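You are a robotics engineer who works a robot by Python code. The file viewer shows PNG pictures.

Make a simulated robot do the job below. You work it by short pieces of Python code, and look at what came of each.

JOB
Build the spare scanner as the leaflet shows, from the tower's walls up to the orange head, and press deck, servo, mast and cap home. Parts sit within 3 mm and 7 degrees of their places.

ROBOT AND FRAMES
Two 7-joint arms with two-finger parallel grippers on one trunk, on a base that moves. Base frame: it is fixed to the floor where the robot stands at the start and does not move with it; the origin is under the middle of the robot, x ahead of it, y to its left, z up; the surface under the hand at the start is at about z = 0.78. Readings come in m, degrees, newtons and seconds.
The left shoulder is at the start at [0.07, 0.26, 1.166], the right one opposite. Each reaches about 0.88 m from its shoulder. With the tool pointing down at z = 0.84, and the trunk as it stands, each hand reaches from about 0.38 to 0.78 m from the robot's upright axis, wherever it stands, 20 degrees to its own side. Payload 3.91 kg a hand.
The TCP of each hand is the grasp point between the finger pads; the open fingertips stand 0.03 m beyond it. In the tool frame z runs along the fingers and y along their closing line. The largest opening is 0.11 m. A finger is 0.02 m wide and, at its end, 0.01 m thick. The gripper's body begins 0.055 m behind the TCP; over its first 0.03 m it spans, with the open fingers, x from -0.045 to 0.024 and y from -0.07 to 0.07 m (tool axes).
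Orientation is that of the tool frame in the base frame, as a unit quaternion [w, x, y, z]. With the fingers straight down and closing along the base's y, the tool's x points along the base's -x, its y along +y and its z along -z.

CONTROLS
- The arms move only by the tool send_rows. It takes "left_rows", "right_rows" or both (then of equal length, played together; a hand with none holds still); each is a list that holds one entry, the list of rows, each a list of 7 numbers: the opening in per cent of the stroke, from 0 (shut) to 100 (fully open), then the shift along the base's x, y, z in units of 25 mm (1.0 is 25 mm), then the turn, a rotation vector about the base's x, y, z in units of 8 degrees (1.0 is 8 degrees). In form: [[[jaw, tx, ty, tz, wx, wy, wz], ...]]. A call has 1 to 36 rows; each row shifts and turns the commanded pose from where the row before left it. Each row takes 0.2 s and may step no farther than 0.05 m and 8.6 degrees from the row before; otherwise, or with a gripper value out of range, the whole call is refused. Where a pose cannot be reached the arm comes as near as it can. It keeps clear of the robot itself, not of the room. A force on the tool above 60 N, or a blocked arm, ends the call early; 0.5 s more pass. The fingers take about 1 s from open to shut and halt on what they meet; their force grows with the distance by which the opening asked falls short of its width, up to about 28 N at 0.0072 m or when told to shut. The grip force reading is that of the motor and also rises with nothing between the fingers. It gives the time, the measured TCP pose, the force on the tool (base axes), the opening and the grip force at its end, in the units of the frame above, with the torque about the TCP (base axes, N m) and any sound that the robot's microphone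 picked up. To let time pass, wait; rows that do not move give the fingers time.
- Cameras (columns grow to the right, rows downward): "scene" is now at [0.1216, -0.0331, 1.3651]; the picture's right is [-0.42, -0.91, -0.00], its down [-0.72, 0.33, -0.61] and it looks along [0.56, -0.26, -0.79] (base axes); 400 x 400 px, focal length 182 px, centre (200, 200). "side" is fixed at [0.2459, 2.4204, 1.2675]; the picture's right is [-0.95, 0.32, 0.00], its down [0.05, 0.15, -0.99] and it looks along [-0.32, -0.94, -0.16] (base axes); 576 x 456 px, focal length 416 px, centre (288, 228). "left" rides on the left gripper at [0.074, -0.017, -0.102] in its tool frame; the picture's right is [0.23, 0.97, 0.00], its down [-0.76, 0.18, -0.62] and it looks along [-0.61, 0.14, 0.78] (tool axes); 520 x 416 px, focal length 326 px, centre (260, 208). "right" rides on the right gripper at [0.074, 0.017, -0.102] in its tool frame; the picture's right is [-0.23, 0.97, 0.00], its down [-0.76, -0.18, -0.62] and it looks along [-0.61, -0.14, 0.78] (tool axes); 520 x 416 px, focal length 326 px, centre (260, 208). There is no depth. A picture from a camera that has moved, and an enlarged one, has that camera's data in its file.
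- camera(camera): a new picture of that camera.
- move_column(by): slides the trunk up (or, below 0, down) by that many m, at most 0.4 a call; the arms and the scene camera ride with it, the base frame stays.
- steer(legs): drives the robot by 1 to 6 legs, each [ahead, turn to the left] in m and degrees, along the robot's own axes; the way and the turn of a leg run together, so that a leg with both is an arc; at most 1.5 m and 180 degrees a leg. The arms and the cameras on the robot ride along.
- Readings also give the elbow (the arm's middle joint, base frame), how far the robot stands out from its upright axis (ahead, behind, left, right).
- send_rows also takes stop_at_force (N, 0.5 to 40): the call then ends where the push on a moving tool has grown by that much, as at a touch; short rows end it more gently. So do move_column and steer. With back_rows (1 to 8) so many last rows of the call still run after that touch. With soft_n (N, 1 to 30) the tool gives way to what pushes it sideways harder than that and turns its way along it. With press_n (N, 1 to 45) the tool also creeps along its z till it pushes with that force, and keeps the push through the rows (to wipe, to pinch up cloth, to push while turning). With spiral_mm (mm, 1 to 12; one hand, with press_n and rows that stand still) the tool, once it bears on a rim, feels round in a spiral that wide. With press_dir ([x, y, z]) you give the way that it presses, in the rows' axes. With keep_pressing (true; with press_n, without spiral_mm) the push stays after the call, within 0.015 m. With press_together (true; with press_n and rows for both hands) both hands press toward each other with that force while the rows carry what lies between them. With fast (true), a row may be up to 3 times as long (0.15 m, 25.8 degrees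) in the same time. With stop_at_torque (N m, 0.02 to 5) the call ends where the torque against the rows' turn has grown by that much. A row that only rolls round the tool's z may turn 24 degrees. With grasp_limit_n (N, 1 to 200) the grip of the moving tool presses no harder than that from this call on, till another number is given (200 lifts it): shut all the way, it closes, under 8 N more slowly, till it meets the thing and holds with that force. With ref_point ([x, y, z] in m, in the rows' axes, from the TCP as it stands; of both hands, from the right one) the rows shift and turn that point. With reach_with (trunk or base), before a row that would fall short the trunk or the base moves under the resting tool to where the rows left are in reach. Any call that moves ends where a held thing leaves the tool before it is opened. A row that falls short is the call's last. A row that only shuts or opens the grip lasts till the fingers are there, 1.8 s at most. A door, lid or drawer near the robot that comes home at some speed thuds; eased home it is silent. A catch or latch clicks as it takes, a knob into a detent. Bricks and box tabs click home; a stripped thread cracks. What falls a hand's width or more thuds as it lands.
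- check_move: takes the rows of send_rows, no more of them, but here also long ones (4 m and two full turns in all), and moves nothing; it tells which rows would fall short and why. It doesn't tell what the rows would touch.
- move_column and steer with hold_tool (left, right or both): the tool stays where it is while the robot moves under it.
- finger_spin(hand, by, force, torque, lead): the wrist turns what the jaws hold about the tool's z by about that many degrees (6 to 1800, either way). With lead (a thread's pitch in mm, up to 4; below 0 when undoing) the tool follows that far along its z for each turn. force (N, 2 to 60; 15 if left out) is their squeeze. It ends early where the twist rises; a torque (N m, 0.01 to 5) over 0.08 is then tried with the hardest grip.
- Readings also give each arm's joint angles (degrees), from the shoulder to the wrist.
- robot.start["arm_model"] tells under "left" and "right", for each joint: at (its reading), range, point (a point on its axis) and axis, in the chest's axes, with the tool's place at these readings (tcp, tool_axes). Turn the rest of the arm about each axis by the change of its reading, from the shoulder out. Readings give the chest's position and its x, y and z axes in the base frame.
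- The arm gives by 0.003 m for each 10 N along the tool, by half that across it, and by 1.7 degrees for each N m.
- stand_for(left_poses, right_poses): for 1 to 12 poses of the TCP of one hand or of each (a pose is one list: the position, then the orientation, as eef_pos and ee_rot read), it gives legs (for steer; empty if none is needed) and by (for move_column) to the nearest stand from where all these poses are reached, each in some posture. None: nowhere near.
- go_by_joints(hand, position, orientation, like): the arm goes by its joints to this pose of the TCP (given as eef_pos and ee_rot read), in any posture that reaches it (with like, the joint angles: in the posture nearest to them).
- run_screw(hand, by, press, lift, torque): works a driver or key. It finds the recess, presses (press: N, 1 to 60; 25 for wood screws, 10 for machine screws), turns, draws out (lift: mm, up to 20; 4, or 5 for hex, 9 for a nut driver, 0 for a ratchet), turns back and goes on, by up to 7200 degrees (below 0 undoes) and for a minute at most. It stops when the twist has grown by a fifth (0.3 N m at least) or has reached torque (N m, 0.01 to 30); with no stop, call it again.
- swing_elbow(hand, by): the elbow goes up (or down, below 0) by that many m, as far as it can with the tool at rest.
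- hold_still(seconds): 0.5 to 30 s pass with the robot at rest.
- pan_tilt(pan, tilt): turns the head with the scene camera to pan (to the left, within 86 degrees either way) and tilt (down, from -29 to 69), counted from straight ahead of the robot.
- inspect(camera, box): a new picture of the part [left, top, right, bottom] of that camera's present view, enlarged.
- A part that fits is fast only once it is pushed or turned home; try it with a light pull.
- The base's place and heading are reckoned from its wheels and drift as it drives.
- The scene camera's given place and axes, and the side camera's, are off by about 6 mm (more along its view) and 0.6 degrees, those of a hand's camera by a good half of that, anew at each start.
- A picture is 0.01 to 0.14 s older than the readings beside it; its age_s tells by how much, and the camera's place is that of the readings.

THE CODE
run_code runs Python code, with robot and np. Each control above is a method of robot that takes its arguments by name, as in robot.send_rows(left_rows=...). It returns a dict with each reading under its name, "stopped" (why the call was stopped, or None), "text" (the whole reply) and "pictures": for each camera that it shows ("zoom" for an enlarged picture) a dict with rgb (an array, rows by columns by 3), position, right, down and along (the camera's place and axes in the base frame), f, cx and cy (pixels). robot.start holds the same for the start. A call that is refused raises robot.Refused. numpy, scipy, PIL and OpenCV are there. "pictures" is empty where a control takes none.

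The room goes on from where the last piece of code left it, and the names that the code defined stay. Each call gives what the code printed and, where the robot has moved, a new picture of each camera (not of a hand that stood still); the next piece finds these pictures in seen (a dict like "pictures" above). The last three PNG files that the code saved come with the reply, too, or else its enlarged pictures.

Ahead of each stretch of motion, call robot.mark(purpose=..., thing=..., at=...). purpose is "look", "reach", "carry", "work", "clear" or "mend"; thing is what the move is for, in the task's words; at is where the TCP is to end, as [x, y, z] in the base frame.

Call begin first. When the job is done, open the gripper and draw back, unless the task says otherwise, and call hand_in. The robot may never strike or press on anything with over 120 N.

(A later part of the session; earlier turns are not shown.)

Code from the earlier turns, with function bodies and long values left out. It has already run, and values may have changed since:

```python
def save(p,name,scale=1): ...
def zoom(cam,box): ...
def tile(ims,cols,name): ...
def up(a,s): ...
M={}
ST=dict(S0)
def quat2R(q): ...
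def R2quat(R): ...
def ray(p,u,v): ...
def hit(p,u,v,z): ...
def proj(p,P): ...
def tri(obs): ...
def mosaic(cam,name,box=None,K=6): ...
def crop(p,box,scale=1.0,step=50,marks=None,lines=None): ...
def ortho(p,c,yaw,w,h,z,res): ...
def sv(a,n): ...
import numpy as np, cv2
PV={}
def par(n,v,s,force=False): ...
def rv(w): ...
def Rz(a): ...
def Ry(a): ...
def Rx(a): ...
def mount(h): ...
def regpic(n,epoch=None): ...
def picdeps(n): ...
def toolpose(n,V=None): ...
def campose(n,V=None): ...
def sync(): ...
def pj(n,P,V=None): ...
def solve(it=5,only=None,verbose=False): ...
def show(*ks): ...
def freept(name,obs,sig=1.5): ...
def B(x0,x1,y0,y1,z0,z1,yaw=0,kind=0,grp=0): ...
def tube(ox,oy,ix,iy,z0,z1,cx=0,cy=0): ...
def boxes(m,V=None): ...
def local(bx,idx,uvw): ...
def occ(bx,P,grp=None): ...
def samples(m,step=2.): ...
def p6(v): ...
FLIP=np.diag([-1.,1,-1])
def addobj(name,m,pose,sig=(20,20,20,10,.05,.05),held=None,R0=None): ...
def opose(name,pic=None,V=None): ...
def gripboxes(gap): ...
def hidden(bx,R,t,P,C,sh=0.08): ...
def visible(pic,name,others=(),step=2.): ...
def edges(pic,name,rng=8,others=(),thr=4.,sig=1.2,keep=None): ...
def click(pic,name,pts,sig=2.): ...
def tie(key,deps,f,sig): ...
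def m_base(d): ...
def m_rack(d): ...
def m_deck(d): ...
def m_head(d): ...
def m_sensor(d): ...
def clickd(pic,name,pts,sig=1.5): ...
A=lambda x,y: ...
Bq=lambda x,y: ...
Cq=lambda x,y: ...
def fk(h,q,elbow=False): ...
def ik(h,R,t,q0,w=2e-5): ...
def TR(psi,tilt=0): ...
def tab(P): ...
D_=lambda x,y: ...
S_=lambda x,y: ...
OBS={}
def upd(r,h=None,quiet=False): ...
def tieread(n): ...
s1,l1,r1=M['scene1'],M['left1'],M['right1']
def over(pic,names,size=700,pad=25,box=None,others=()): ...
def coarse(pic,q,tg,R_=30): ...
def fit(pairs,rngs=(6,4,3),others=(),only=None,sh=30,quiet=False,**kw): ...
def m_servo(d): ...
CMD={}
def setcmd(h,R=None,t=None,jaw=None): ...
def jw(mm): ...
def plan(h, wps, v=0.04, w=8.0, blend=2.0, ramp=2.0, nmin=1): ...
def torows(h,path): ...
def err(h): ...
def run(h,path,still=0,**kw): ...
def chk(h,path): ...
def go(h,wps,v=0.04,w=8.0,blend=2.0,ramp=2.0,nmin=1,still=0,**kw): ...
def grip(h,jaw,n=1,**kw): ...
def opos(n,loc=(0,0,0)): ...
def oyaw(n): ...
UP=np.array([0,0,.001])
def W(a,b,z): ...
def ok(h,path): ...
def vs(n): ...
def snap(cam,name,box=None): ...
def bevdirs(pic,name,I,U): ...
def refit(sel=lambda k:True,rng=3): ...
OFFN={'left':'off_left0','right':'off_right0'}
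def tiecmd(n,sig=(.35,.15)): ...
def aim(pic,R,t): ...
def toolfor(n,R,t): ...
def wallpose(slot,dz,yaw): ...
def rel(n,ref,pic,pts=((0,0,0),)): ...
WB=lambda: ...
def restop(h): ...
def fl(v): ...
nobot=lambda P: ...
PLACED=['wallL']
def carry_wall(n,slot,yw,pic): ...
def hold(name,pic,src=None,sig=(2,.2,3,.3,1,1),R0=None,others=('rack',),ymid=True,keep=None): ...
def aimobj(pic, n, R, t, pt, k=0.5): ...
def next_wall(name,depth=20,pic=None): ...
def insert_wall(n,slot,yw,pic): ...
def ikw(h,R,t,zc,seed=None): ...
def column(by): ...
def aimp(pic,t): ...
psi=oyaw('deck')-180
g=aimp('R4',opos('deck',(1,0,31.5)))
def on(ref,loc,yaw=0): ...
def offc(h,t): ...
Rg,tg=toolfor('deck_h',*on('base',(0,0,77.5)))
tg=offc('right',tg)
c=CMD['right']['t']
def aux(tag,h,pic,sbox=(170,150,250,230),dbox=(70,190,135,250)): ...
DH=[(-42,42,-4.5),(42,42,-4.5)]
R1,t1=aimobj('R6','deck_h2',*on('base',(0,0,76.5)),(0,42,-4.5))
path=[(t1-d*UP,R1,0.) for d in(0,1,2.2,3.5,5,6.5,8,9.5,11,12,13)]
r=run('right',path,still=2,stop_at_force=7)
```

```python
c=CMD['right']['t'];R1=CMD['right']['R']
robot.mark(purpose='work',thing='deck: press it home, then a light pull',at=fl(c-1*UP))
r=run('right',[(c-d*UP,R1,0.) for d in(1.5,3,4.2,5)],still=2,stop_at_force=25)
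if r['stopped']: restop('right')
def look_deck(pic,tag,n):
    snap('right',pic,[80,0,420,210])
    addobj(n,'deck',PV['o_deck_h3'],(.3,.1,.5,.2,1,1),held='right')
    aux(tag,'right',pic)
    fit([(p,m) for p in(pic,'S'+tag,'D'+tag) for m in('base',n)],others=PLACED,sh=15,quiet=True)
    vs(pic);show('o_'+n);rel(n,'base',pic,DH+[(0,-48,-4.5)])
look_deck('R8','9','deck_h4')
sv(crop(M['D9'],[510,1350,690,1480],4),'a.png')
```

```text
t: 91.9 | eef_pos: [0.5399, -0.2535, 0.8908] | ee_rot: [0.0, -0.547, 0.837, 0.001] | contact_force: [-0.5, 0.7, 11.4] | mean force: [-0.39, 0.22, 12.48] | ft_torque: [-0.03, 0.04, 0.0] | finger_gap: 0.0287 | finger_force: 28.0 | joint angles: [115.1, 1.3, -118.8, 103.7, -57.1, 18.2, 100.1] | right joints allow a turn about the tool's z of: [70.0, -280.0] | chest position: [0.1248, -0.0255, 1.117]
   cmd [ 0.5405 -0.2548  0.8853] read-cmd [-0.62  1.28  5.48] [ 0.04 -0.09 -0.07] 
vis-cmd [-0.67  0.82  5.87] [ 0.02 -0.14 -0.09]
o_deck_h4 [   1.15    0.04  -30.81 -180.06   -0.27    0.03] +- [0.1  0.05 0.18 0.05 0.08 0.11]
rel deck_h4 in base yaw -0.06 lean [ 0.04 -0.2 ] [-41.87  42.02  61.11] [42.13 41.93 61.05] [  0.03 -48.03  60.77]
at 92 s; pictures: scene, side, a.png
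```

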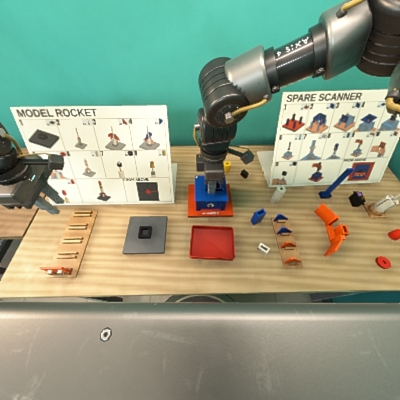

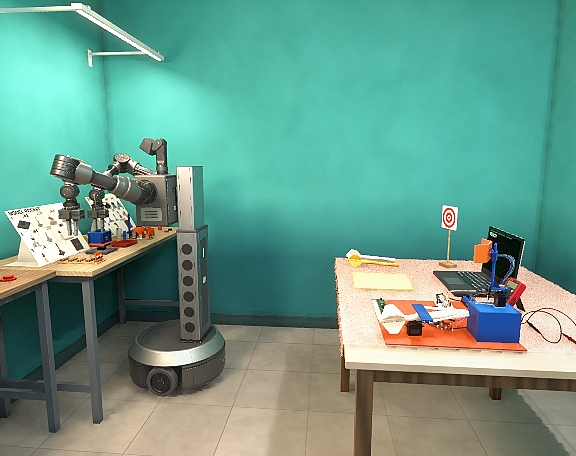

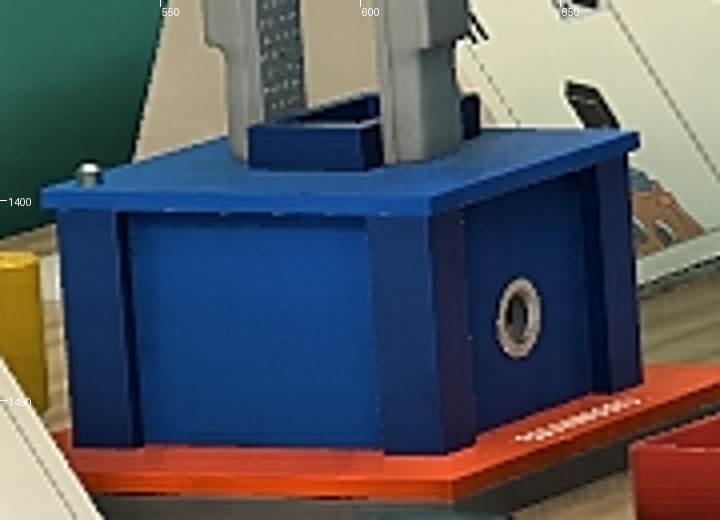

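```python
r=run('right',[(c+d*UP,R1,0.) for d in(-3,-0.5,1.2,2.2)],still=2)
look_deck('R9','10','deck_h5')
sv(crop(M['D10'],[510,1350,690,1480],3),'a.png')
```

```text
t: 93.2 | eef_pos: [0.5399, -0.2535, 0.8908] | ee_rot: [0.0, -0.547, 0.837, 0.002] | contact_force: [-1.9, 0.3, -9.4] | mean force: [-1.67, 1.09, -7.37] | ft_torque: [0.0, -0.11, 0.0] | finger_gap: 0.0287 | finger_force: 28.1 | joint angles: [115.2, 1.3, -118.5, 103.9, -57.3, 18.2, 100.3] | right joints allow a turn about the tool's z of: [70.0, -280.0] | chest position: [0.1262, -0.0275, 1.1171]
   cmd [ 0.5405 -0.2548  0.8925] read-cmd [-0.62  1.28 -1.72] [ 0.14 -0.03 -0.07] 
vis-cmd [-0.67  0.81 -1.34] [ 0.04 -0.1  -0.09]
o_deck_h5 [   1.15    0.04  -30.81 -180.07   -0.28    0.03] +- [0.09 0.04 0.17 0.05 0.08 0.11]
rel deck_h5 in base yaw -0.07 lean [ 0.04 -0.17] [-41.87  42.03  61.1 ] [42.13 41.93 61.04] [  0.03 -48.02  60.81]
at 93 s; pictures: scene, side, a.png
```

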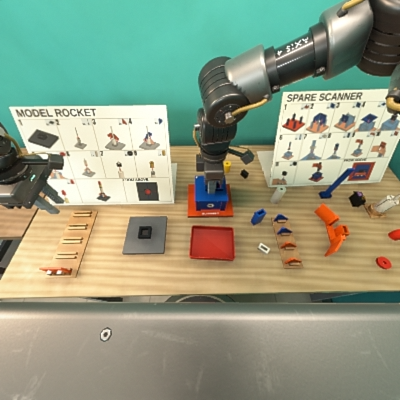

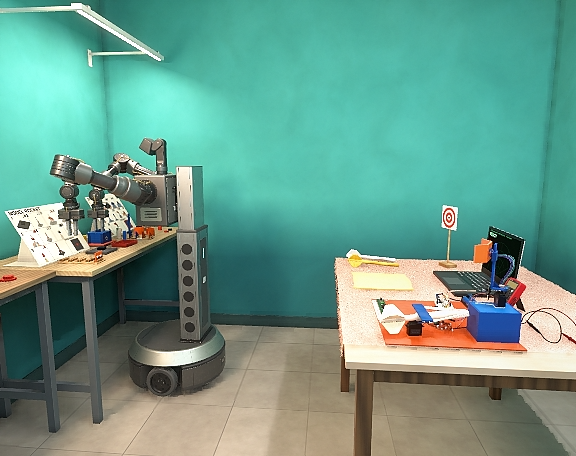

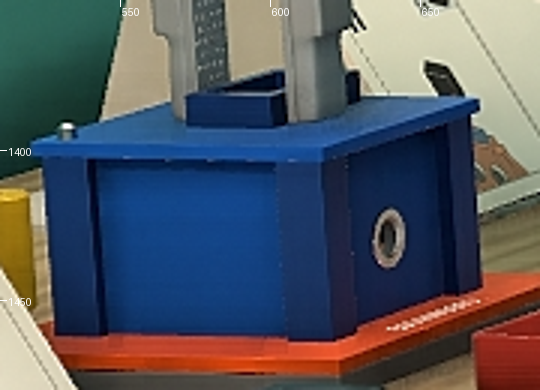

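```python
R,t=opose('deck_h5','R9');addobj('deckP','deck',[*(t*1000),oyaw('base')-0.07],(.5,.5,.5,.2,.3,.3));PLACED.append('deckP')
snap('scene','S11',[150,40,400,240]);snap('side','D11',[40,150,140,225]);M['D11']['epoch']='A';sync()
fit([('S11',n) for n in('servo','mast','head')],quiet=True)
def planeview(pic,R,t,ax,w=0.3,z0=0.04,z1=-0.28,res=0.0005):
    X,Z=np.meshgrid(np.arange(-w/2,w/2,res)+res/2,np.arange(z1,z0,res)+res/2)
    P=t+X[...,None]*R[:,ax]+Z[...,None]*R[:,2];q=(pj(pic,P)-.5).astype(np.float32)
    a=cv2.remap(M[pic]['rgb'],q[...,0],q[...,1],cv2.INTER_CUBIC)
    for v in np.arange(-0.14,0.141,0.02):
        x=int(round((v+w/2)/res));a[::4,x]=255;cv2.putText(a,'%d'%round(v*1000),(x-12,12),0,.35,(255,255,0))
    for v in np.arange(-0.26,0.03,0.02):
        y=int(round((v-z1)/res));a[y,::4]=255;cv2.putText(a,'%d'%round(v*1000),(0,y),0,.35,(255,255,0))
    return a
tile([planeview('D11',*toolpose('R9'),1),planeview('D5',*toolpose('L5'),0),planeview('side0',*toolpose('right0'),0),planeview('D11',CMD['left']['R'],CMD['left']['t'],1)],2,'a.png')
tile([crop(r1,[860,120,1480,660],1.3),crop(M['S11'],[2050,1000,2400,1350],2)],2,'b.png')
```

```text
at 93 s; pictures: a.png, b.png
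```

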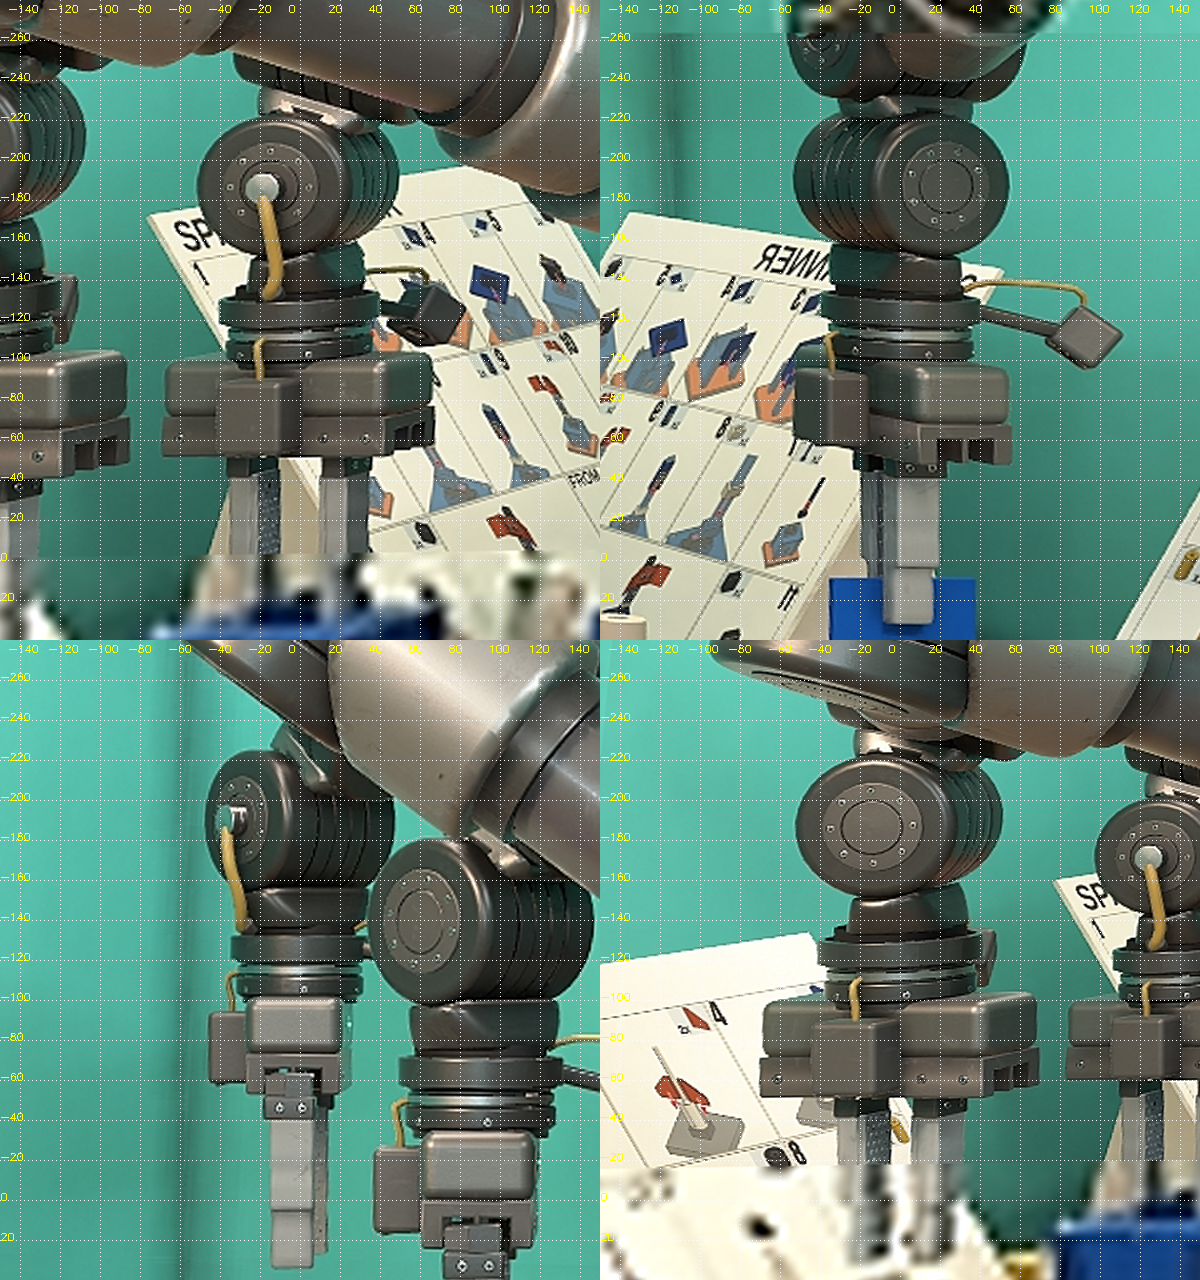

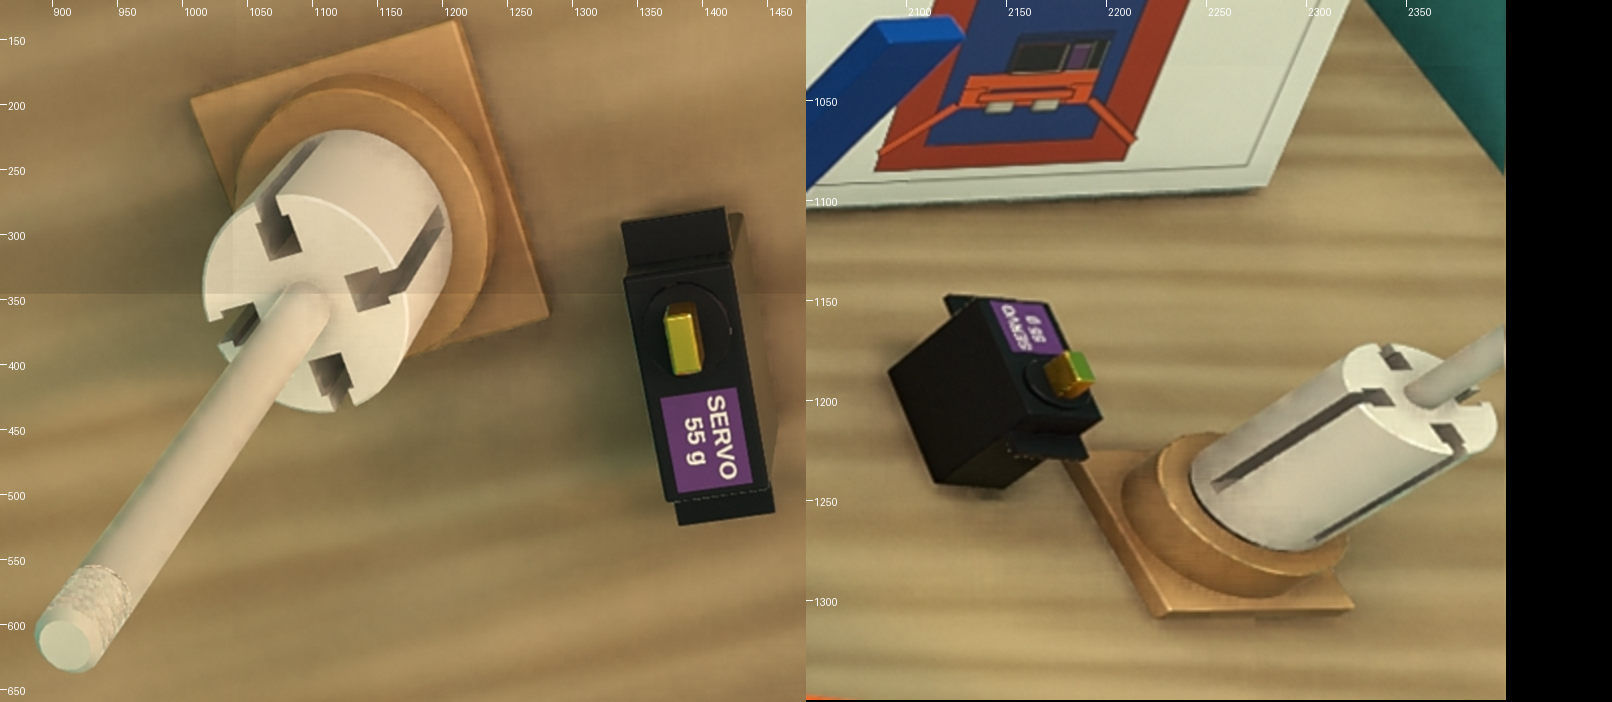

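```python
X,e=tri([(r1,910,616),S_(1396,261),D_(1226,138)]);OBS['rod']=X;Rs,ts=opose('servo');print(X,Rs.T@(X-ts),e,Rs.T@(opos('mast')-ts))
c=CMD['right']['t']-2.2*UP;R1=CMD['right']['R']
robot.mark(purpose='clear',thing='deck',at=fl(c+50*UP))
run('right',[(c,R1,0.),(c,R1,jw(42))])
Rgs=TR(oyaw('servo')+180,6);g=opos('servo',(8,0,-8.2))-0.03*Rgs[:,2]
print('rod in tool',[Rgs.T@(np.array([X[0],X[1],z])-g) for z in(0.9,0.95,1.003)])
pre=offc('right',g);pre[2]=0.965
path=plan('right',[(c+45*UP,None,None),(W(0.33,0.59,0.985),[0,0,55],jw(38)),(pre+20*UP,Rgs,jw(36)),(pre,None,None)],v=0.04,blend=1.4)
print(np.array([tab(p[0]) for p in path]))
assert ok('right',path+[(g,Rgs,jw(36))])
robot.mark(purpose='reach',thing='servo',at=fl(g))
run('right',path)
snap('right','R10',[60,0,480,200]);tiecmd('R10');fit([('R10',n) for n in('servo','mast','head')]);vs('R10')
show('cal_right','o_servo','dim_servo','dim_mast','o_mast')
sv(over('R10',['servo','mast','head'],1400,box=[360,0,2880,1200]),'a.png')
```

```text
[ 0.2734 -0.7418  1.002 ] [-0.0302 -0.0576  0.1848] [array([2.4, 1.9]), array([0.7, 0.3]), array([ 0.1, -0. ])] [0.0184 0.0933 0.1018]
t: 94.3 | eef_pos: [0.5399, -0.2549, 0.8909] | ee_rot: [0.0, -0.547, 0.837, 0.002] | contact_force: [0.0, -0.5, -0.5] | ft_torque: [0.03, 0.03, 0.04] | finger_gap: 0.0416 | finger_force: 0.0 | joint angles: [115.2, 1.4, -118.6, 103.7, -57.3, 18.3, 100.1] | right joints allow a turn about the tool's z of: [70.0, -280.0] | chest position: [0.1259, -0.0273, 1.1172]
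   cmd [ 0.5405 -0.2548  0.8903] read-cmd [-0.62 -0.12  0.58] [ 0.14 -0.03 -0.07] 
rod in tool [array([-0.0475,  0.0576, -0.0566]), array([-0.0527,  0.0576, -0.1063]), array([-0.0583,  0.0576, -0.159 ])]
[[0.014 0.597 0.891]
 [0.014 0.597 0.904]
 [0.023 0.597 0.932]
 [0.057 0.596 0.942]
 [0.096 0.595 0.948]
 [0.135 0.595 0.954]
 [0.174 0.594 0.96 ]
 [0.212 0.593 0.967]
 [0.251 0.592 0.973]
 [0.29  0.591 0.979]
 [0.329 0.59  0.984]
 [0.368 0.592 0.985]
 [0.407 0.593 0.985]
 [0.446 0.595 0.985]
 [0.486 0.597 0.985]
 [0.512 0.598 0.975]
 [0.515 0.598 0.966]
 [0.515 0.598 0.965]]
t: 98.3 | eef_pos: [0.3381, -0.7131, 0.9668] | ee_rot: [-0.014, 0.964, -0.261, -0.051] | contact_force: [-0.2, -0.1, -0.1] | ft_torque: [0.0, -0.01, 0.01] | finger_gap: 0.0359 | finger_force: 0.0 | joint angles: [134.3, 51.3, -146.6, 86.8, -78.1, 30.0, -60.9] | right joints allow a turn about the tool's z of: [230.0, -110.0] | chest position: [0.1261, -0.0268, 1.1171]
   cmd [ 0.3384 -0.7132  0.965 ] read-cmd [-0.25  0.07  1.8 ] [ 0.05  0.04 -0.19] 
R10/servo n147 m0.57 in0.88; R10/mast n143 m0.46 in0.86; R10/head n21 m0.08 in0.90
vis-cmd [-0.58  1.    1.22] [ 0.09  0.08 -0.14]
cal_right [-2.6   0.02  3.26 -0.17 -0.4  -0.17] +- [0.1  0.14 0.16 0.03 0.03 0.03]
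o_servo [ 328.59 -707.51  816.96  -30.18    0.      0.01] +- [0.21 0.21 0.28 0.1  0.03 0.03]
dim_servo [39.5  19.8  37.35 53.91  8.13  2.62 -9.92  5.01  9.92 18.95 10.09] +- [0.14 0.09 0.18 0.15 0.19 0.29 0.1  0.12 0.23 0.15 0.2 ]
dim_mast [ 19.78   7.76 126.    33.94  24.09  13.24] +- [0.11 0.11 0.18 0.11 0.11 0.17]
o_mast [ 391.38 -635.93  918.83 -110.08   -0.     -0.  ] +- [0.18 0.19 0.26 0.14 0.02 0.02]
at 98 s; pictures: scene, right, side, a.png
```

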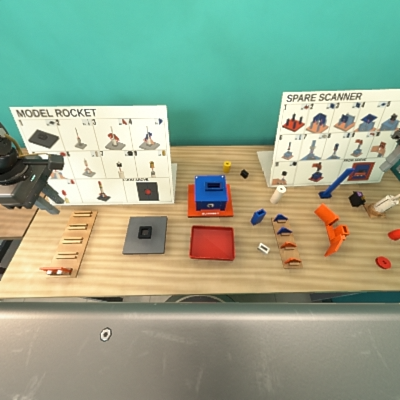

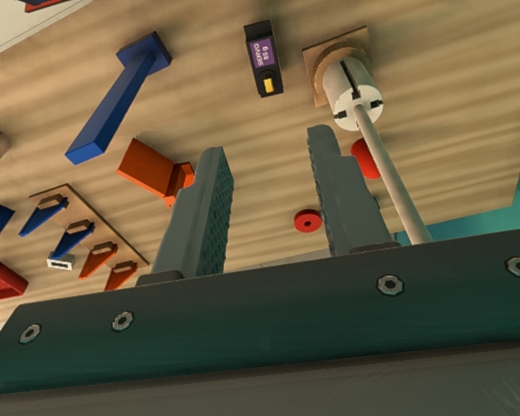

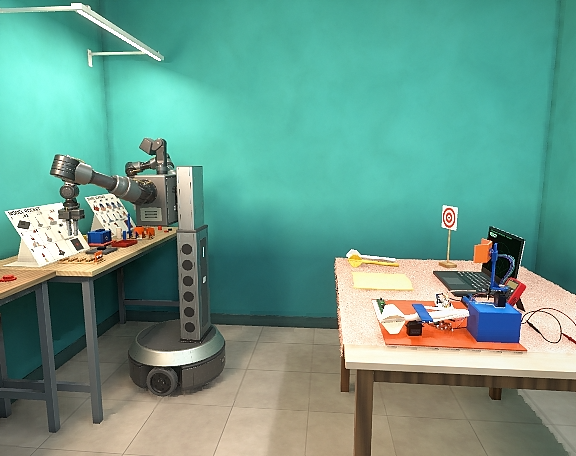

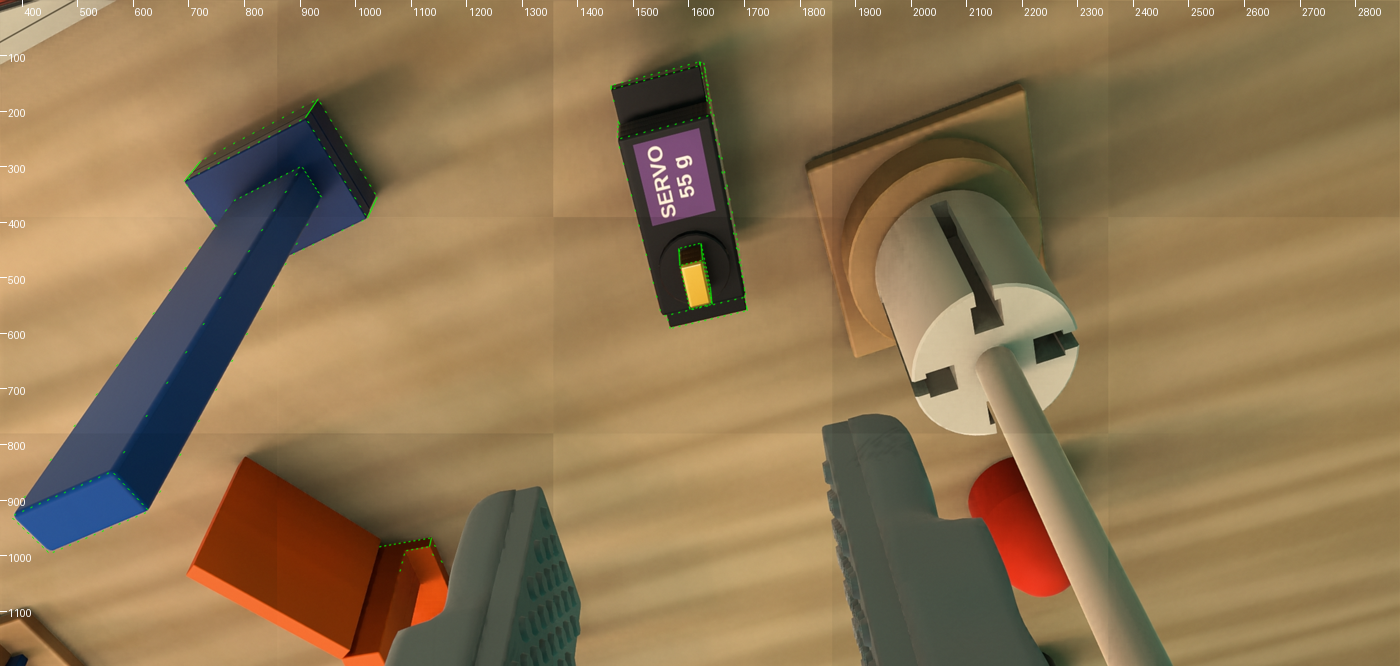

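```python
Rgs=TR(oyaw('servo')+180,6);g=opos('servo',(8,0,-8.2))-0.03*Rgs[:,2]
g1=(aimp('R10',g)+offc('right',g))/2
path=plan('right',[(g1,Rgs,jw(34))],v=0.01)
r=run('right',path,stop_at_force=4)
assert not r['stopped']
snap('right','R11',[170,0,400,230]);tiecmd('R11');fit([('R11','servo')]);vs('R11')
Rv,tv=toolpose('R11');Rs,ts=opose('servo');tip=Rs.T@(tv+0.03*Rv[:,2]-ts)*1000;print('tip in servo',tip)
sv(over('R11',['servo'],800,pad=150),'a.png')
```

```text
t: 104.0 | eef_pos: [0.3385, -0.7133, 0.8391] | ee_rot: [-0.014, 0.964, -0.261, -0.051] | contact_force: [-0.1, -0.1, 0.5] | ft_torque: [0.0, -0.03, -0.01] | finger_gap: 0.0359 | finger_force: 0.1 | joint angles: [113.0, 57.1, -133.8, 85.7, -72.1, 17.1, -59.2] | right joints allow a turn about the tool's z of: [230.0, -110.0] | chest position: [0.1258, -0.0272, 1.1179]
   cmd [ 0.3387 -0.7139  0.8375] read-cmd [-0.21  0.61  1.64] [ 0.05  0.04 -0.12] 
R11/servo n138 m0.30 in0.95
vis-cmd [-0.94  0.08  1.03] [ 0.06  0.05 -0.11]
tip in servo [ 7.923  -1.0541 -8.4112]
at 104 s; pictures: scene, right, side, a.png
```

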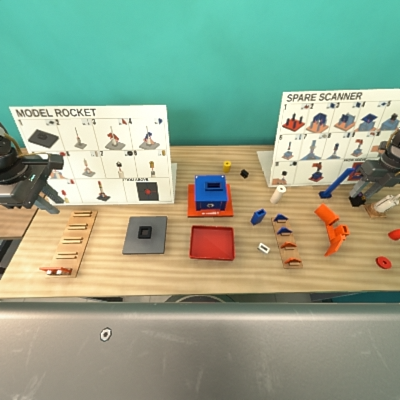

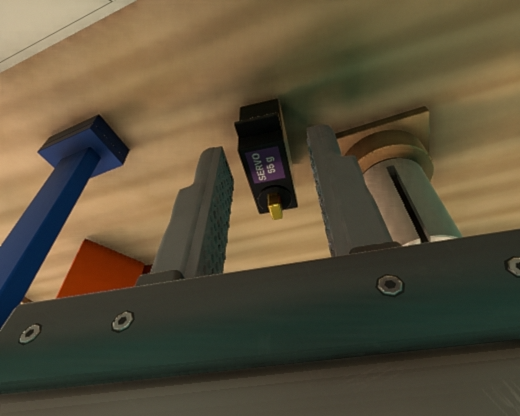

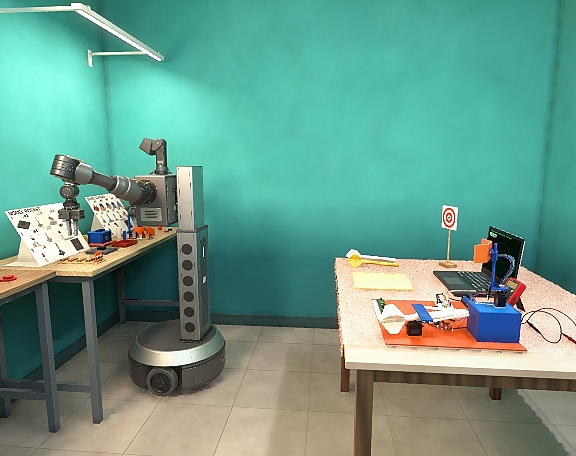

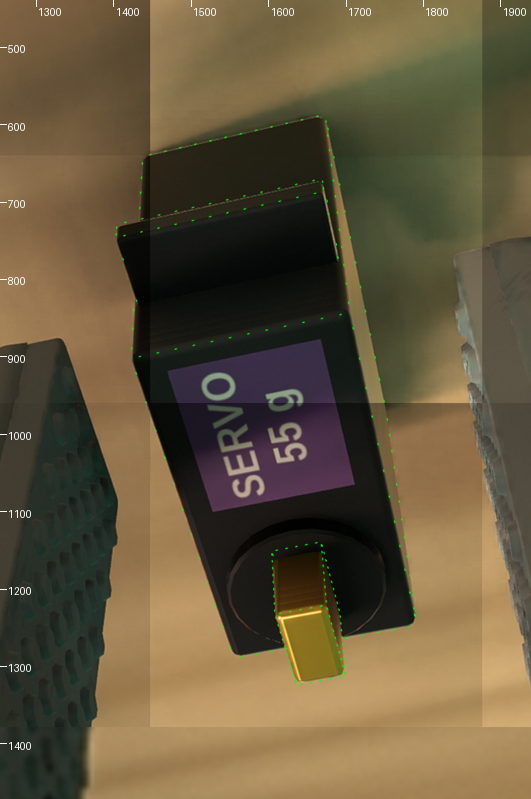

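```python
g2=aimp('R11',opos('servo',(8,0,-8.2))-0.03*Rgs[:,2])
run('right',[(g2,Rgs,jw(30)),(g2,Rgs,0.)],still=1)
snap('right','R12',[0,60,350,260]);tiecmd('R12');fit([('R12','mast')],quiet=True)
R0s=FLIP@Ry(6)
hold('servo','R12',sig=(1,.3,3,.3,.5,.5),R0=R0s);vs('R12')
assert 0.017<ST['right_finger_gap']<0.021
Hs=PV['dim_servo'][2]
Rg,tg=toolfor('servo_h',*on('deckP',(10,0,11+Hs+3)));tg=offc('right',tg);c=CMD['right']['t']
path=plan('right',[(c+170*UP,None,None),(W(0.36,0.60,c[2]+0.17),[0,0,-26],None),(tg+25*UP,Rg,None),(tg,None,None)],v=0.036,blend=1.2)
assert ok('right',path)
robot.mark(purpose='carry',thing='servo, into the deck',at=fl(tg-30*UP))
run('right',path,still=1)
snap('right','R13',[90,0,430,240]);tiecmd('R13')
addobj('servo_h2','servo',PV['o_servo_h'],(.3,.1,.2,.2,.3,.5),held='right',R0=R0s)
aux('13','right','R13')
fit([(p,n) for p in('R13','S13','D13') for n in('base','deckP','servo_h2')],others=PLACED,sh=24)
SB=[(-20,0,-Hs),(20,0,-Hs)]
vs('R13');show('o_servo_h2','o_deckP','o_base');rel('servo_h2','deckP','R13',SB);rel('deckP','base','R13')
sv(over('R13',['servo_h2','deckP'],1100,others=PLACED),'a.png')
```

```text
t: 104.8 | eef_pos: [0.337, -0.7129, 0.84] | ee_rot: [-0.014, 0.964, -0.261, -0.051] | contact_force: [-1.1, 0.7, -0.5] | mean force: [-0.14, 0.25, 0.02] | ft_torque: [-0.04, -0.04, -0.01] | finger_gap: 0.0189 | finger_force: 27.8 | joint angles: [113.0, 57.1, -133.7, 85.9, -72.1, 17.1, -59.0] | right joints allow a turn about the tool's z of: [230.0, -110.0] | chest position: [0.1256, -0.0272, 1.1179]
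   cmd [ 0.3393 -0.713   0.8377] read-cmd [-2.28  0.1   2.32] [ 0.05  0.04 -0.12] 
R12/servo_h n98 m0.26 in0.94
o_servo_h [  11.02    0.01  -21.31 -180.15    0.15   -0.1 ] +- [0.15 0.05 0.24 0.1  0.1  0.14]
vis-cmd [-1.04  0.19  0.8 ] [ 0.02  0.07 -0.16]
t: 109.9 | eef_pos: [0.5334, -0.2718, 0.9334] | ee_rot: [0.043, -0.545, 0.837, 0.027] | contact_force: [-0.7, -0.3, -0.5] | ft_torque: [0.02, -0.02, 0.0] | finger_gap: 0.0189 | finger_force: 28.5 | joint angles: [113.8, 11.2, -108.0, 107.8, -64.3, 17.5, 97.0] | right joints allow a turn about the tool's z of: [80.0, -280.0] | chest position: [0.1259, -0.0268, 1.1177]
   cmd [ 0.5324 -0.2725  0.9319] read-cmd [1.01 0.74 1.47] [-0.05  0.08 -0.26] 
R13/base n63 m0.34 in0.89; R13/deckP n147 m0.22 in0.96; R13/servo_h2 n101 m0.49 in0.86; S13/base n138 m0.36 in0.97; S13/deckP n236 m0.24 in0.99; S13/servo_h2 n61 m0.39 in0.97; D13/base n230 m0.19 in1.00; D13/deckP n263 m0.20 in0.98; D13/servo_h2 n131 m0.42 in1.00
vis-cmd [0.14 0.81 1.47] [-0.06  0.01 -0.2 ]
o_servo_h2 [  10.94    0.03  -21.33 -180.17    0.18    0.2 ] +- [0.11 0.04 0.14 0.09 0.09 0.13]
o_deckP [ 540.22 -252.9   860.37 -113.64    0.     -0.03] +- [0.11 0.12 0.2  0.06 0.13 0.1 ]
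o_base [ 540.39 -252.83  794.96 -113.66   -0.01   -0.02] +- [0.1  0.1  0.18 0.02 0.02 0.02]
rel servo_h2 in deckP yaw -0.33 lean [-0.37  0.05] [-10.32   0.69  14.24] [29.68  0.45 14.5 ]
rel deckP in base yaw 0.02 lean [ 0.01 -0.  ] [ 0.13 -0.09 65.41]
at 110 s; pictures: scene, right, side, a.png
```

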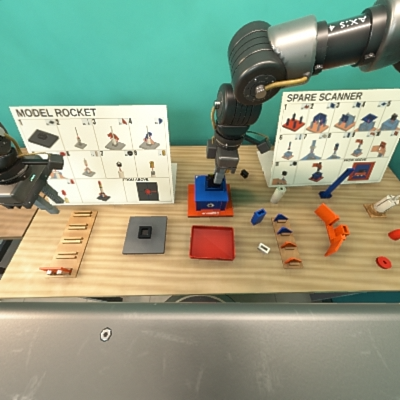

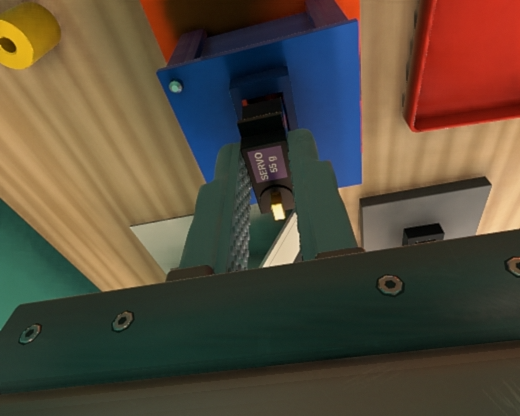

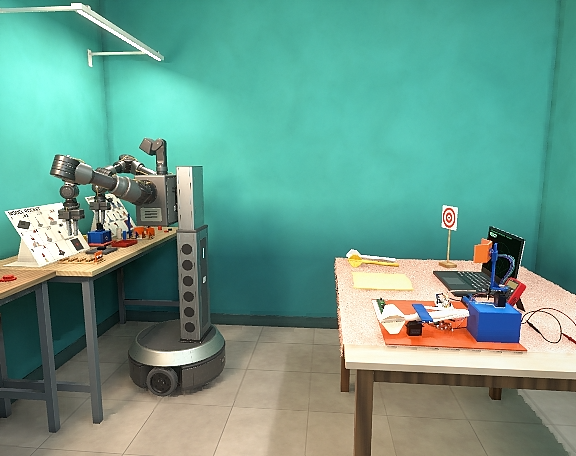

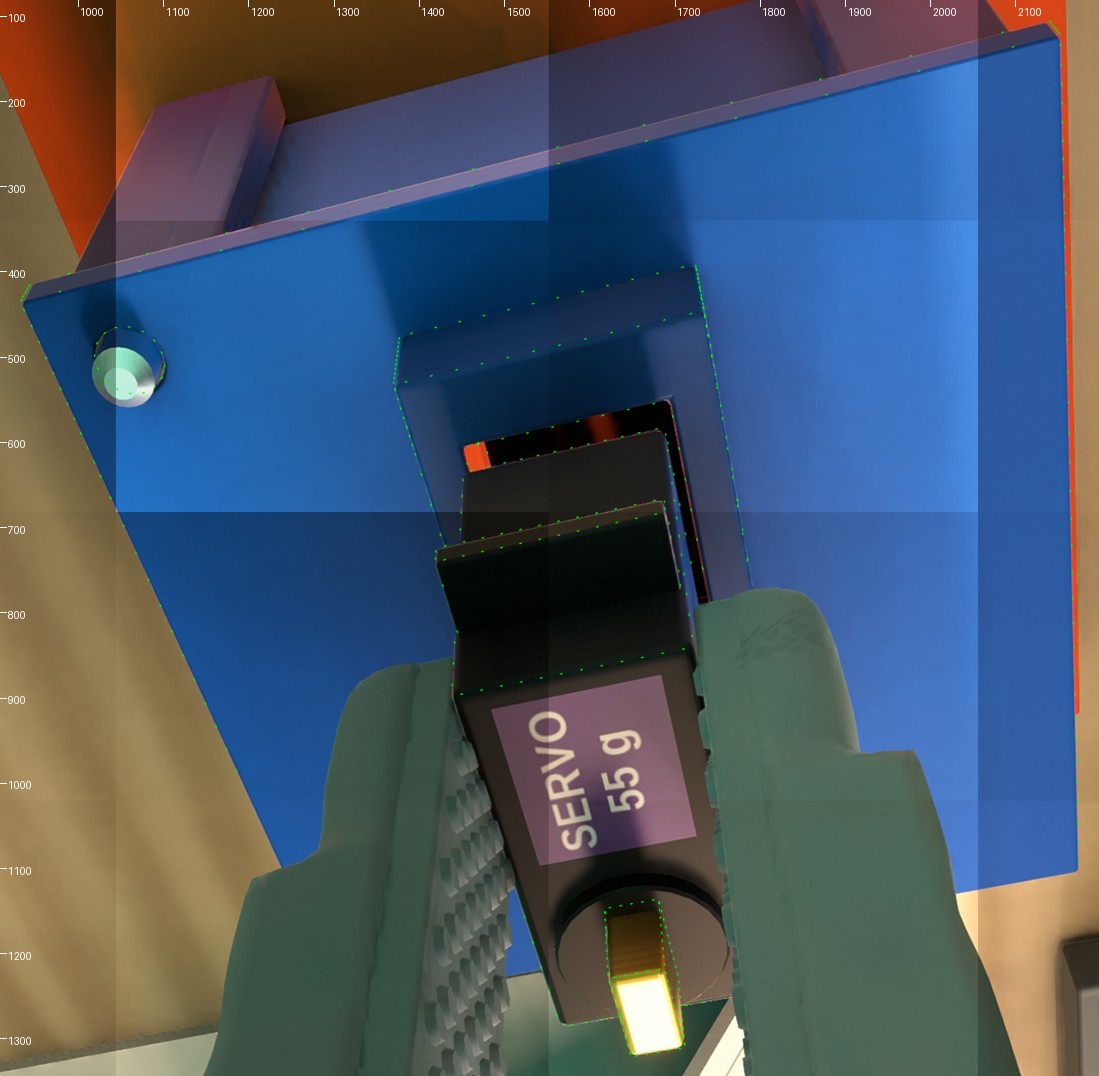

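```python
R1,t1=aimobj('R13','servo_h2',*on('deckP',(10,0,13.5+Hs)),(0,0,-Hs))
print((t1-CMD['right']['t'])*1000)
trav=13.5+Hs-21.75
path=[(t1-d*UP,R1,0.) for d in(0,.7,1.7,3,4.7,7,10.5,15,19.5,23,trav-4)]
r=run('right',path,stop_at_force=6)
if r['stopped']: restop('right')
else:
    robot.mark(purpose='work',thing='servo: press it home',at=fl(t1-trav*UP))
    r=run('right',[(t1-(trav+d)*UP,R1,0.) for d in(-2.5,-1,.5,2,3.2,4)],still=2,stop_at_force=22)
    if r['stopped']: restop('right')
snap('right','R14',[90,0,430,240])
addobj('servo_h3','servo',PV['o_servo_h2'],(.5,.1,.5,.2,.5,1.5),held='right',R0=R0s)
aux('14','right','R14')
fit([(p,n) for p in('R14','S14','D14') for n in('base','deckP','servo_h3')],others=PLACED,sh=24,quiet=True)
vs('R14');show('o_servo_h3');rel('servo_h3','deckP','R14',SB+[(0,0,0)])
tile([over('R14',['servo_h3'],600,pad=120,others=PLACED),crop(M['D14'],[540,1320,660,1420],6)],2,'a.png')
```

```text
[-0.7837 -0.3797 -0.9325]
t: 112.5 | eef_pos: [0.5322, -0.272, 0.9064] | ee_rot: [0.047, -0.549, 0.834, 0.03] | contact_force: [-0.9, 0.1, 0.5] | ft_torque: [0.03, 0.02, 0.01] | finger_gap: 0.0189 | finger_force: 27.6 | joint angles: [110.7, 11.3, -109.1, 108.1, -63.2, 14.1, 96.1] | right joints allow a turn about the tool's z of: [80.0, -280.0] | chest position: [0.1256, -0.0269, 1.1177]
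   cmd [ 0.5316 -0.2729  0.9059] read-cmd [0.59 0.92 0.45] [0.18 0.01 0.08] 
t: 114.3 | eef_pos: [0.5318, -0.271, 0.9038] | ee_rot: [0.048, -0.549, 0.834, 0.029] | contact_force: [1.0, 1.6, 9.6] | mean force: [0.33, 1.59, 9.6] | ft_torque: [-0.08, 0.16, -0.05] | finger_gap: 0.0189 | finger_force: 28.2 | joint angles: [110.3, 11.3, -109.2, 108.0, -63.2, 13.7, 96.0] | right joints allow a turn about the tool's z of: [80.0, -280.0] | chest position: [0.1256, -0.0256, 1.1169] | heard: snap
   cmd [ 0.5316 -0.2729  0.8979] read-cmd [0.19 1.92 5.85] [ 0.15 -0.15  0.07] 
vis-cmd [0.08 0.66 6.03] [ 0.02 -0.02  0.04]
o_servo_h3 [  10.95    0.04  -21.33 -180.14    0.15    0.26] +- [0.12 0.04 0.18 0.1  0.22 0.26]
rel servo_h3 in deckP yaw 0.18 lean [-0.12  0.06] [ -9.84  -0.14 -15.04] [ 30.16  -0.02 -14.96] [10.09 -0.04 22.3 ]
at 114 s; pictures: scene, right, side, a.png
```

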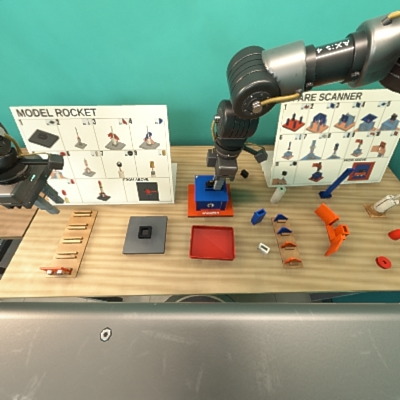

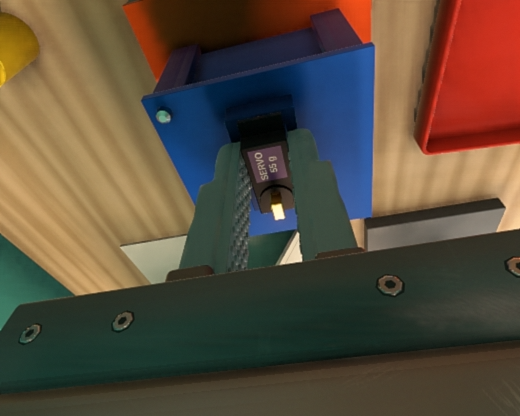

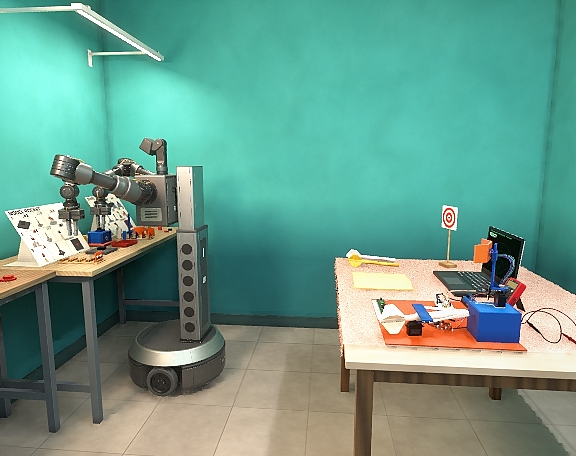

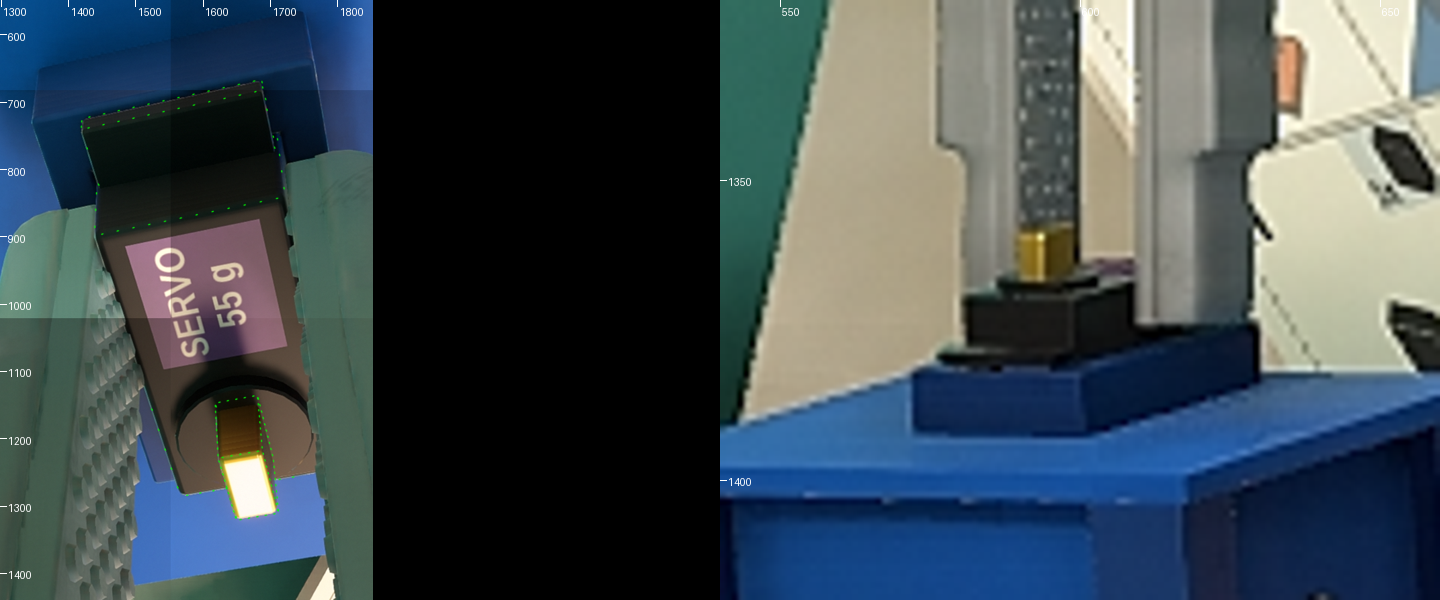

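```python
c=CMD['right']['t']+5*UP;R1=CMD['right']['R']
r=run('right',[(c+d*UP,R1,0.) for d in(-3,-0.7,0.9,1.7)],still=2)
snap('right','R15',[170,0,430,240])
addobj('servo_h4','servo',PV['o_servo_h3'],(.5,.1,.5,.2,.5,1.5),held='right',R0=R0s)
fit([('R15',n) for n in('base','deckP','servo_h4')],others=PLACED,sh=24,quiet=True)
vs('R15');rel('servo_h4','deckP','R15')
sv(over('R15',['servo_h4'],400,pad=120,others=PLACED),'a.png')
```

```text
t: 115.6 | eef_pos: [0.5319, -0.271, 0.9039] | ee_rot: [0.046, -0.549, 0.834, 0.029] | contact_force: [0.7, 3.1, -6.8] | mean force: [0.64, 3.35, -7.22] | ft_torque: [-0.1, -0.01, -0.05] | finger_gap: 0.0189 | finger_force: 28.7 | joint angles: [110.4, 11.2, -109.1, 108.1, -63.3, 13.8, 96.2] | right joints allow a turn about the tool's z of: [80.0, -280.0] | chest position: [0.1262, -0.0271, 1.115]
   cmd [ 0.5316 -0.2729  0.9046] read-cmd [ 0.29  1.92 -0.75] [0.02 0.04 0.08] 
vis-cmd [ 0.18  0.7  -0.56] [-0.04  0.09  0.05]
rel servo_h4 in deckP yaw 0.23 lean [-0.24  0.19] [10.05  0.01 22.32]
at 116 s; pictures: scene, side, a.png
```

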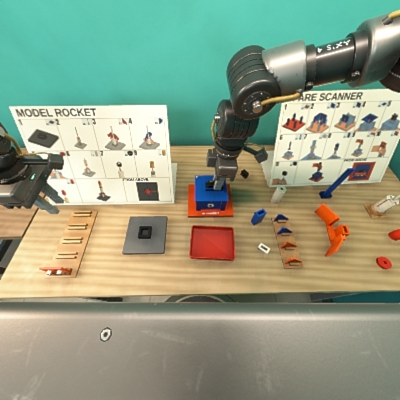

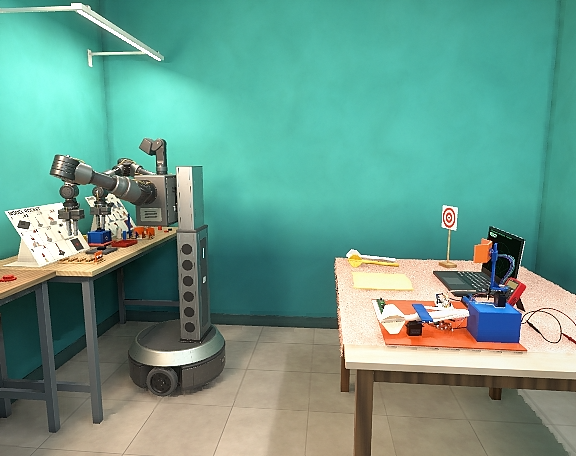

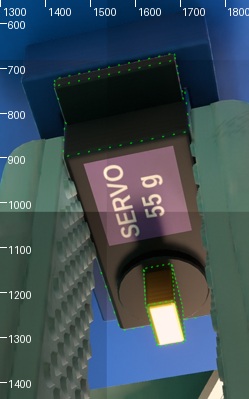

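```python
R,t=opose('servo_h4','R15');addobj('servoP','servo',[*(t*1000),oyaw('deckP')+0.2],(.5,.5,.5,.3,.3,.3));PLACED.append('servoP')
robot.mark(purpose='clear',thing='servo',at=fl(c+90*UP))
run('right',[(c,R1,0.),(c,R1,jw(32))])
column(0.09)
snap('right','R16',[90,0,430,210]);tiecmd('R16');fit([('R16',n) for n in('base','deckP','servoP')],others=PLACED);vs('R16');rel('servoP','deckP','R16')
psi=oyaw('mast')+180;g=offc('right',opos('mast',(0,0,-10)))
path=plan('right',[(g+78*UP,TR(psi),jw(28)),(g,None,None)],v=0.038,blend=1.4)
print(np.array([tab(p[0]) for p in path]))
assert ok('right',path)
robot.mark(purpose='reach',thing='mast',at=fl(g))
run('right',path)
snap('right','R17',[90,0,430,240]);tiecmd('R17');fit([('R17','mast')],sh=40);vs('R17')
Rv,tv=toolpose('R17');Rs,ts=opose('mast');print('tcp in mast',Rs.T@(tv-ts)*1000)
snap('scene','S17',[170,160,250,230]);fit([('S17',n) for n in('base','deckP','servoP')],others=PLACED);rel('servoP','deckP','R16')
tile([over('R17',['mast'],700,pad=150),over('R16',['servoP','deckP'],700)],2,'a.png')
```

```text
t: 116.3 | eef_pos: [0.5328, -0.273, 0.9052] | ee_rot: [0.045, -0.548, 0.835, 0.029] | contact_force: [0.8, 0.1, -0.2] | ft_torque: [-0.01, -0.02, -0.01] | finger_gap: 0.0319 | finger_force: 0.1 | joint angles: [110.4, 11.3, -109.0, 108.0, -63.4, 13.9, 96.1] | right joints allow a turn about the tool's z of: [80.0, -280.0] | chest position: [0.1243, -0.0273, 1.1165]
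   cmd [ 0.5316 -0.2729  0.9029] read-cmd [ 1.19 -0.08  2.25] [-0.04  0.15 -0.08] 
t: 118.0 | eef_pos: [0.532, -0.2739, 0.9937] | ee_rot: [0.044, -0.548, 0.835, 0.03] | contact_force: [0.9, 1.3, 0.0] | ft_torque: [0.03, -0.05, 0.02] | finger_gap: 0.0319 | finger_force: 0.2 | joint angles: [110.1, 11.3, -109.1, 108.0, -63.5, 13.6, 96.0] | chest position: [0.1264, -0.027, 1.2072]
R16/base n42 m0.29 in0.88; R16/deckP n177 m0.18 in0.95; R16/servoP n134 m0.58 in0.88
vis-cmd [ 0.11 -0.5   0.56] [-0.01  0.14  0.03]
rel servoP in deckP yaw 0.18 lean [-0.28  0.17] [ 9.84  0.01 22.1 ]
[[0.035 0.597 0.993]
 [0.047 0.597 0.993]
 [0.081 0.599 0.992]
 [0.119 0.601 0.992]
 [0.156 0.603 0.991]
 [0.193 0.604 0.99 ]
 [0.23  0.606 0.99 ]
 [0.268 0.608 0.989]
 [0.305 0.61  0.988]
 [0.342 0.612 0.988]
 [0.379 0.613 0.987]
 [0.412 0.615 0.982]
 [0.423 0.616 0.955]
 [0.423 0.616 0.921]
 [0.423 0.616 0.909]
 [0.423 0.616 0.908]]
t: 121.6 | eef_pos: [0.3933, -0.6351, 0.9113] | ee_rot: [0.002, -0.572, 0.821, 0.002] | contact_force: [-0.5, -0.2, 0.8] | ft_torque: [0.0, -0.02, -0.03] | finger_gap: 0.0291 | finger_force: 0.0 | joint angles: [108.0, 53.7, -126.7, 98.9, -66.6, 7.2, 38.8] | right joints allow a turn about the tool's z of: [130.0, -210.0] | chest position: [0.1259, -0.0268, 1.207]
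   cmd [ 0.3916 -0.6357  0.9083] read-cmd [1.72 0.56 3.01] [ 0.32 -0.06 -0.14] 
R17/mast n159 m0.72 in0.78
vis-cmd [ 1.32 -0.31  2.19] [ 0.17  0.01 -0.14]
tcp in mast [-0.2432  1.6196 -8.4608]
S17/base n123 m0.28 in0.96; S17/deckP n269 m0.19 in0.99; S17/servoP n120 m0.33 in0.98
rel servoP in deckP yaw 0.18 lean [-0.25  0.18] [ 9.83  0.02 22.09]
at 122 s; pictures: scene, right, left, side, a.png
```

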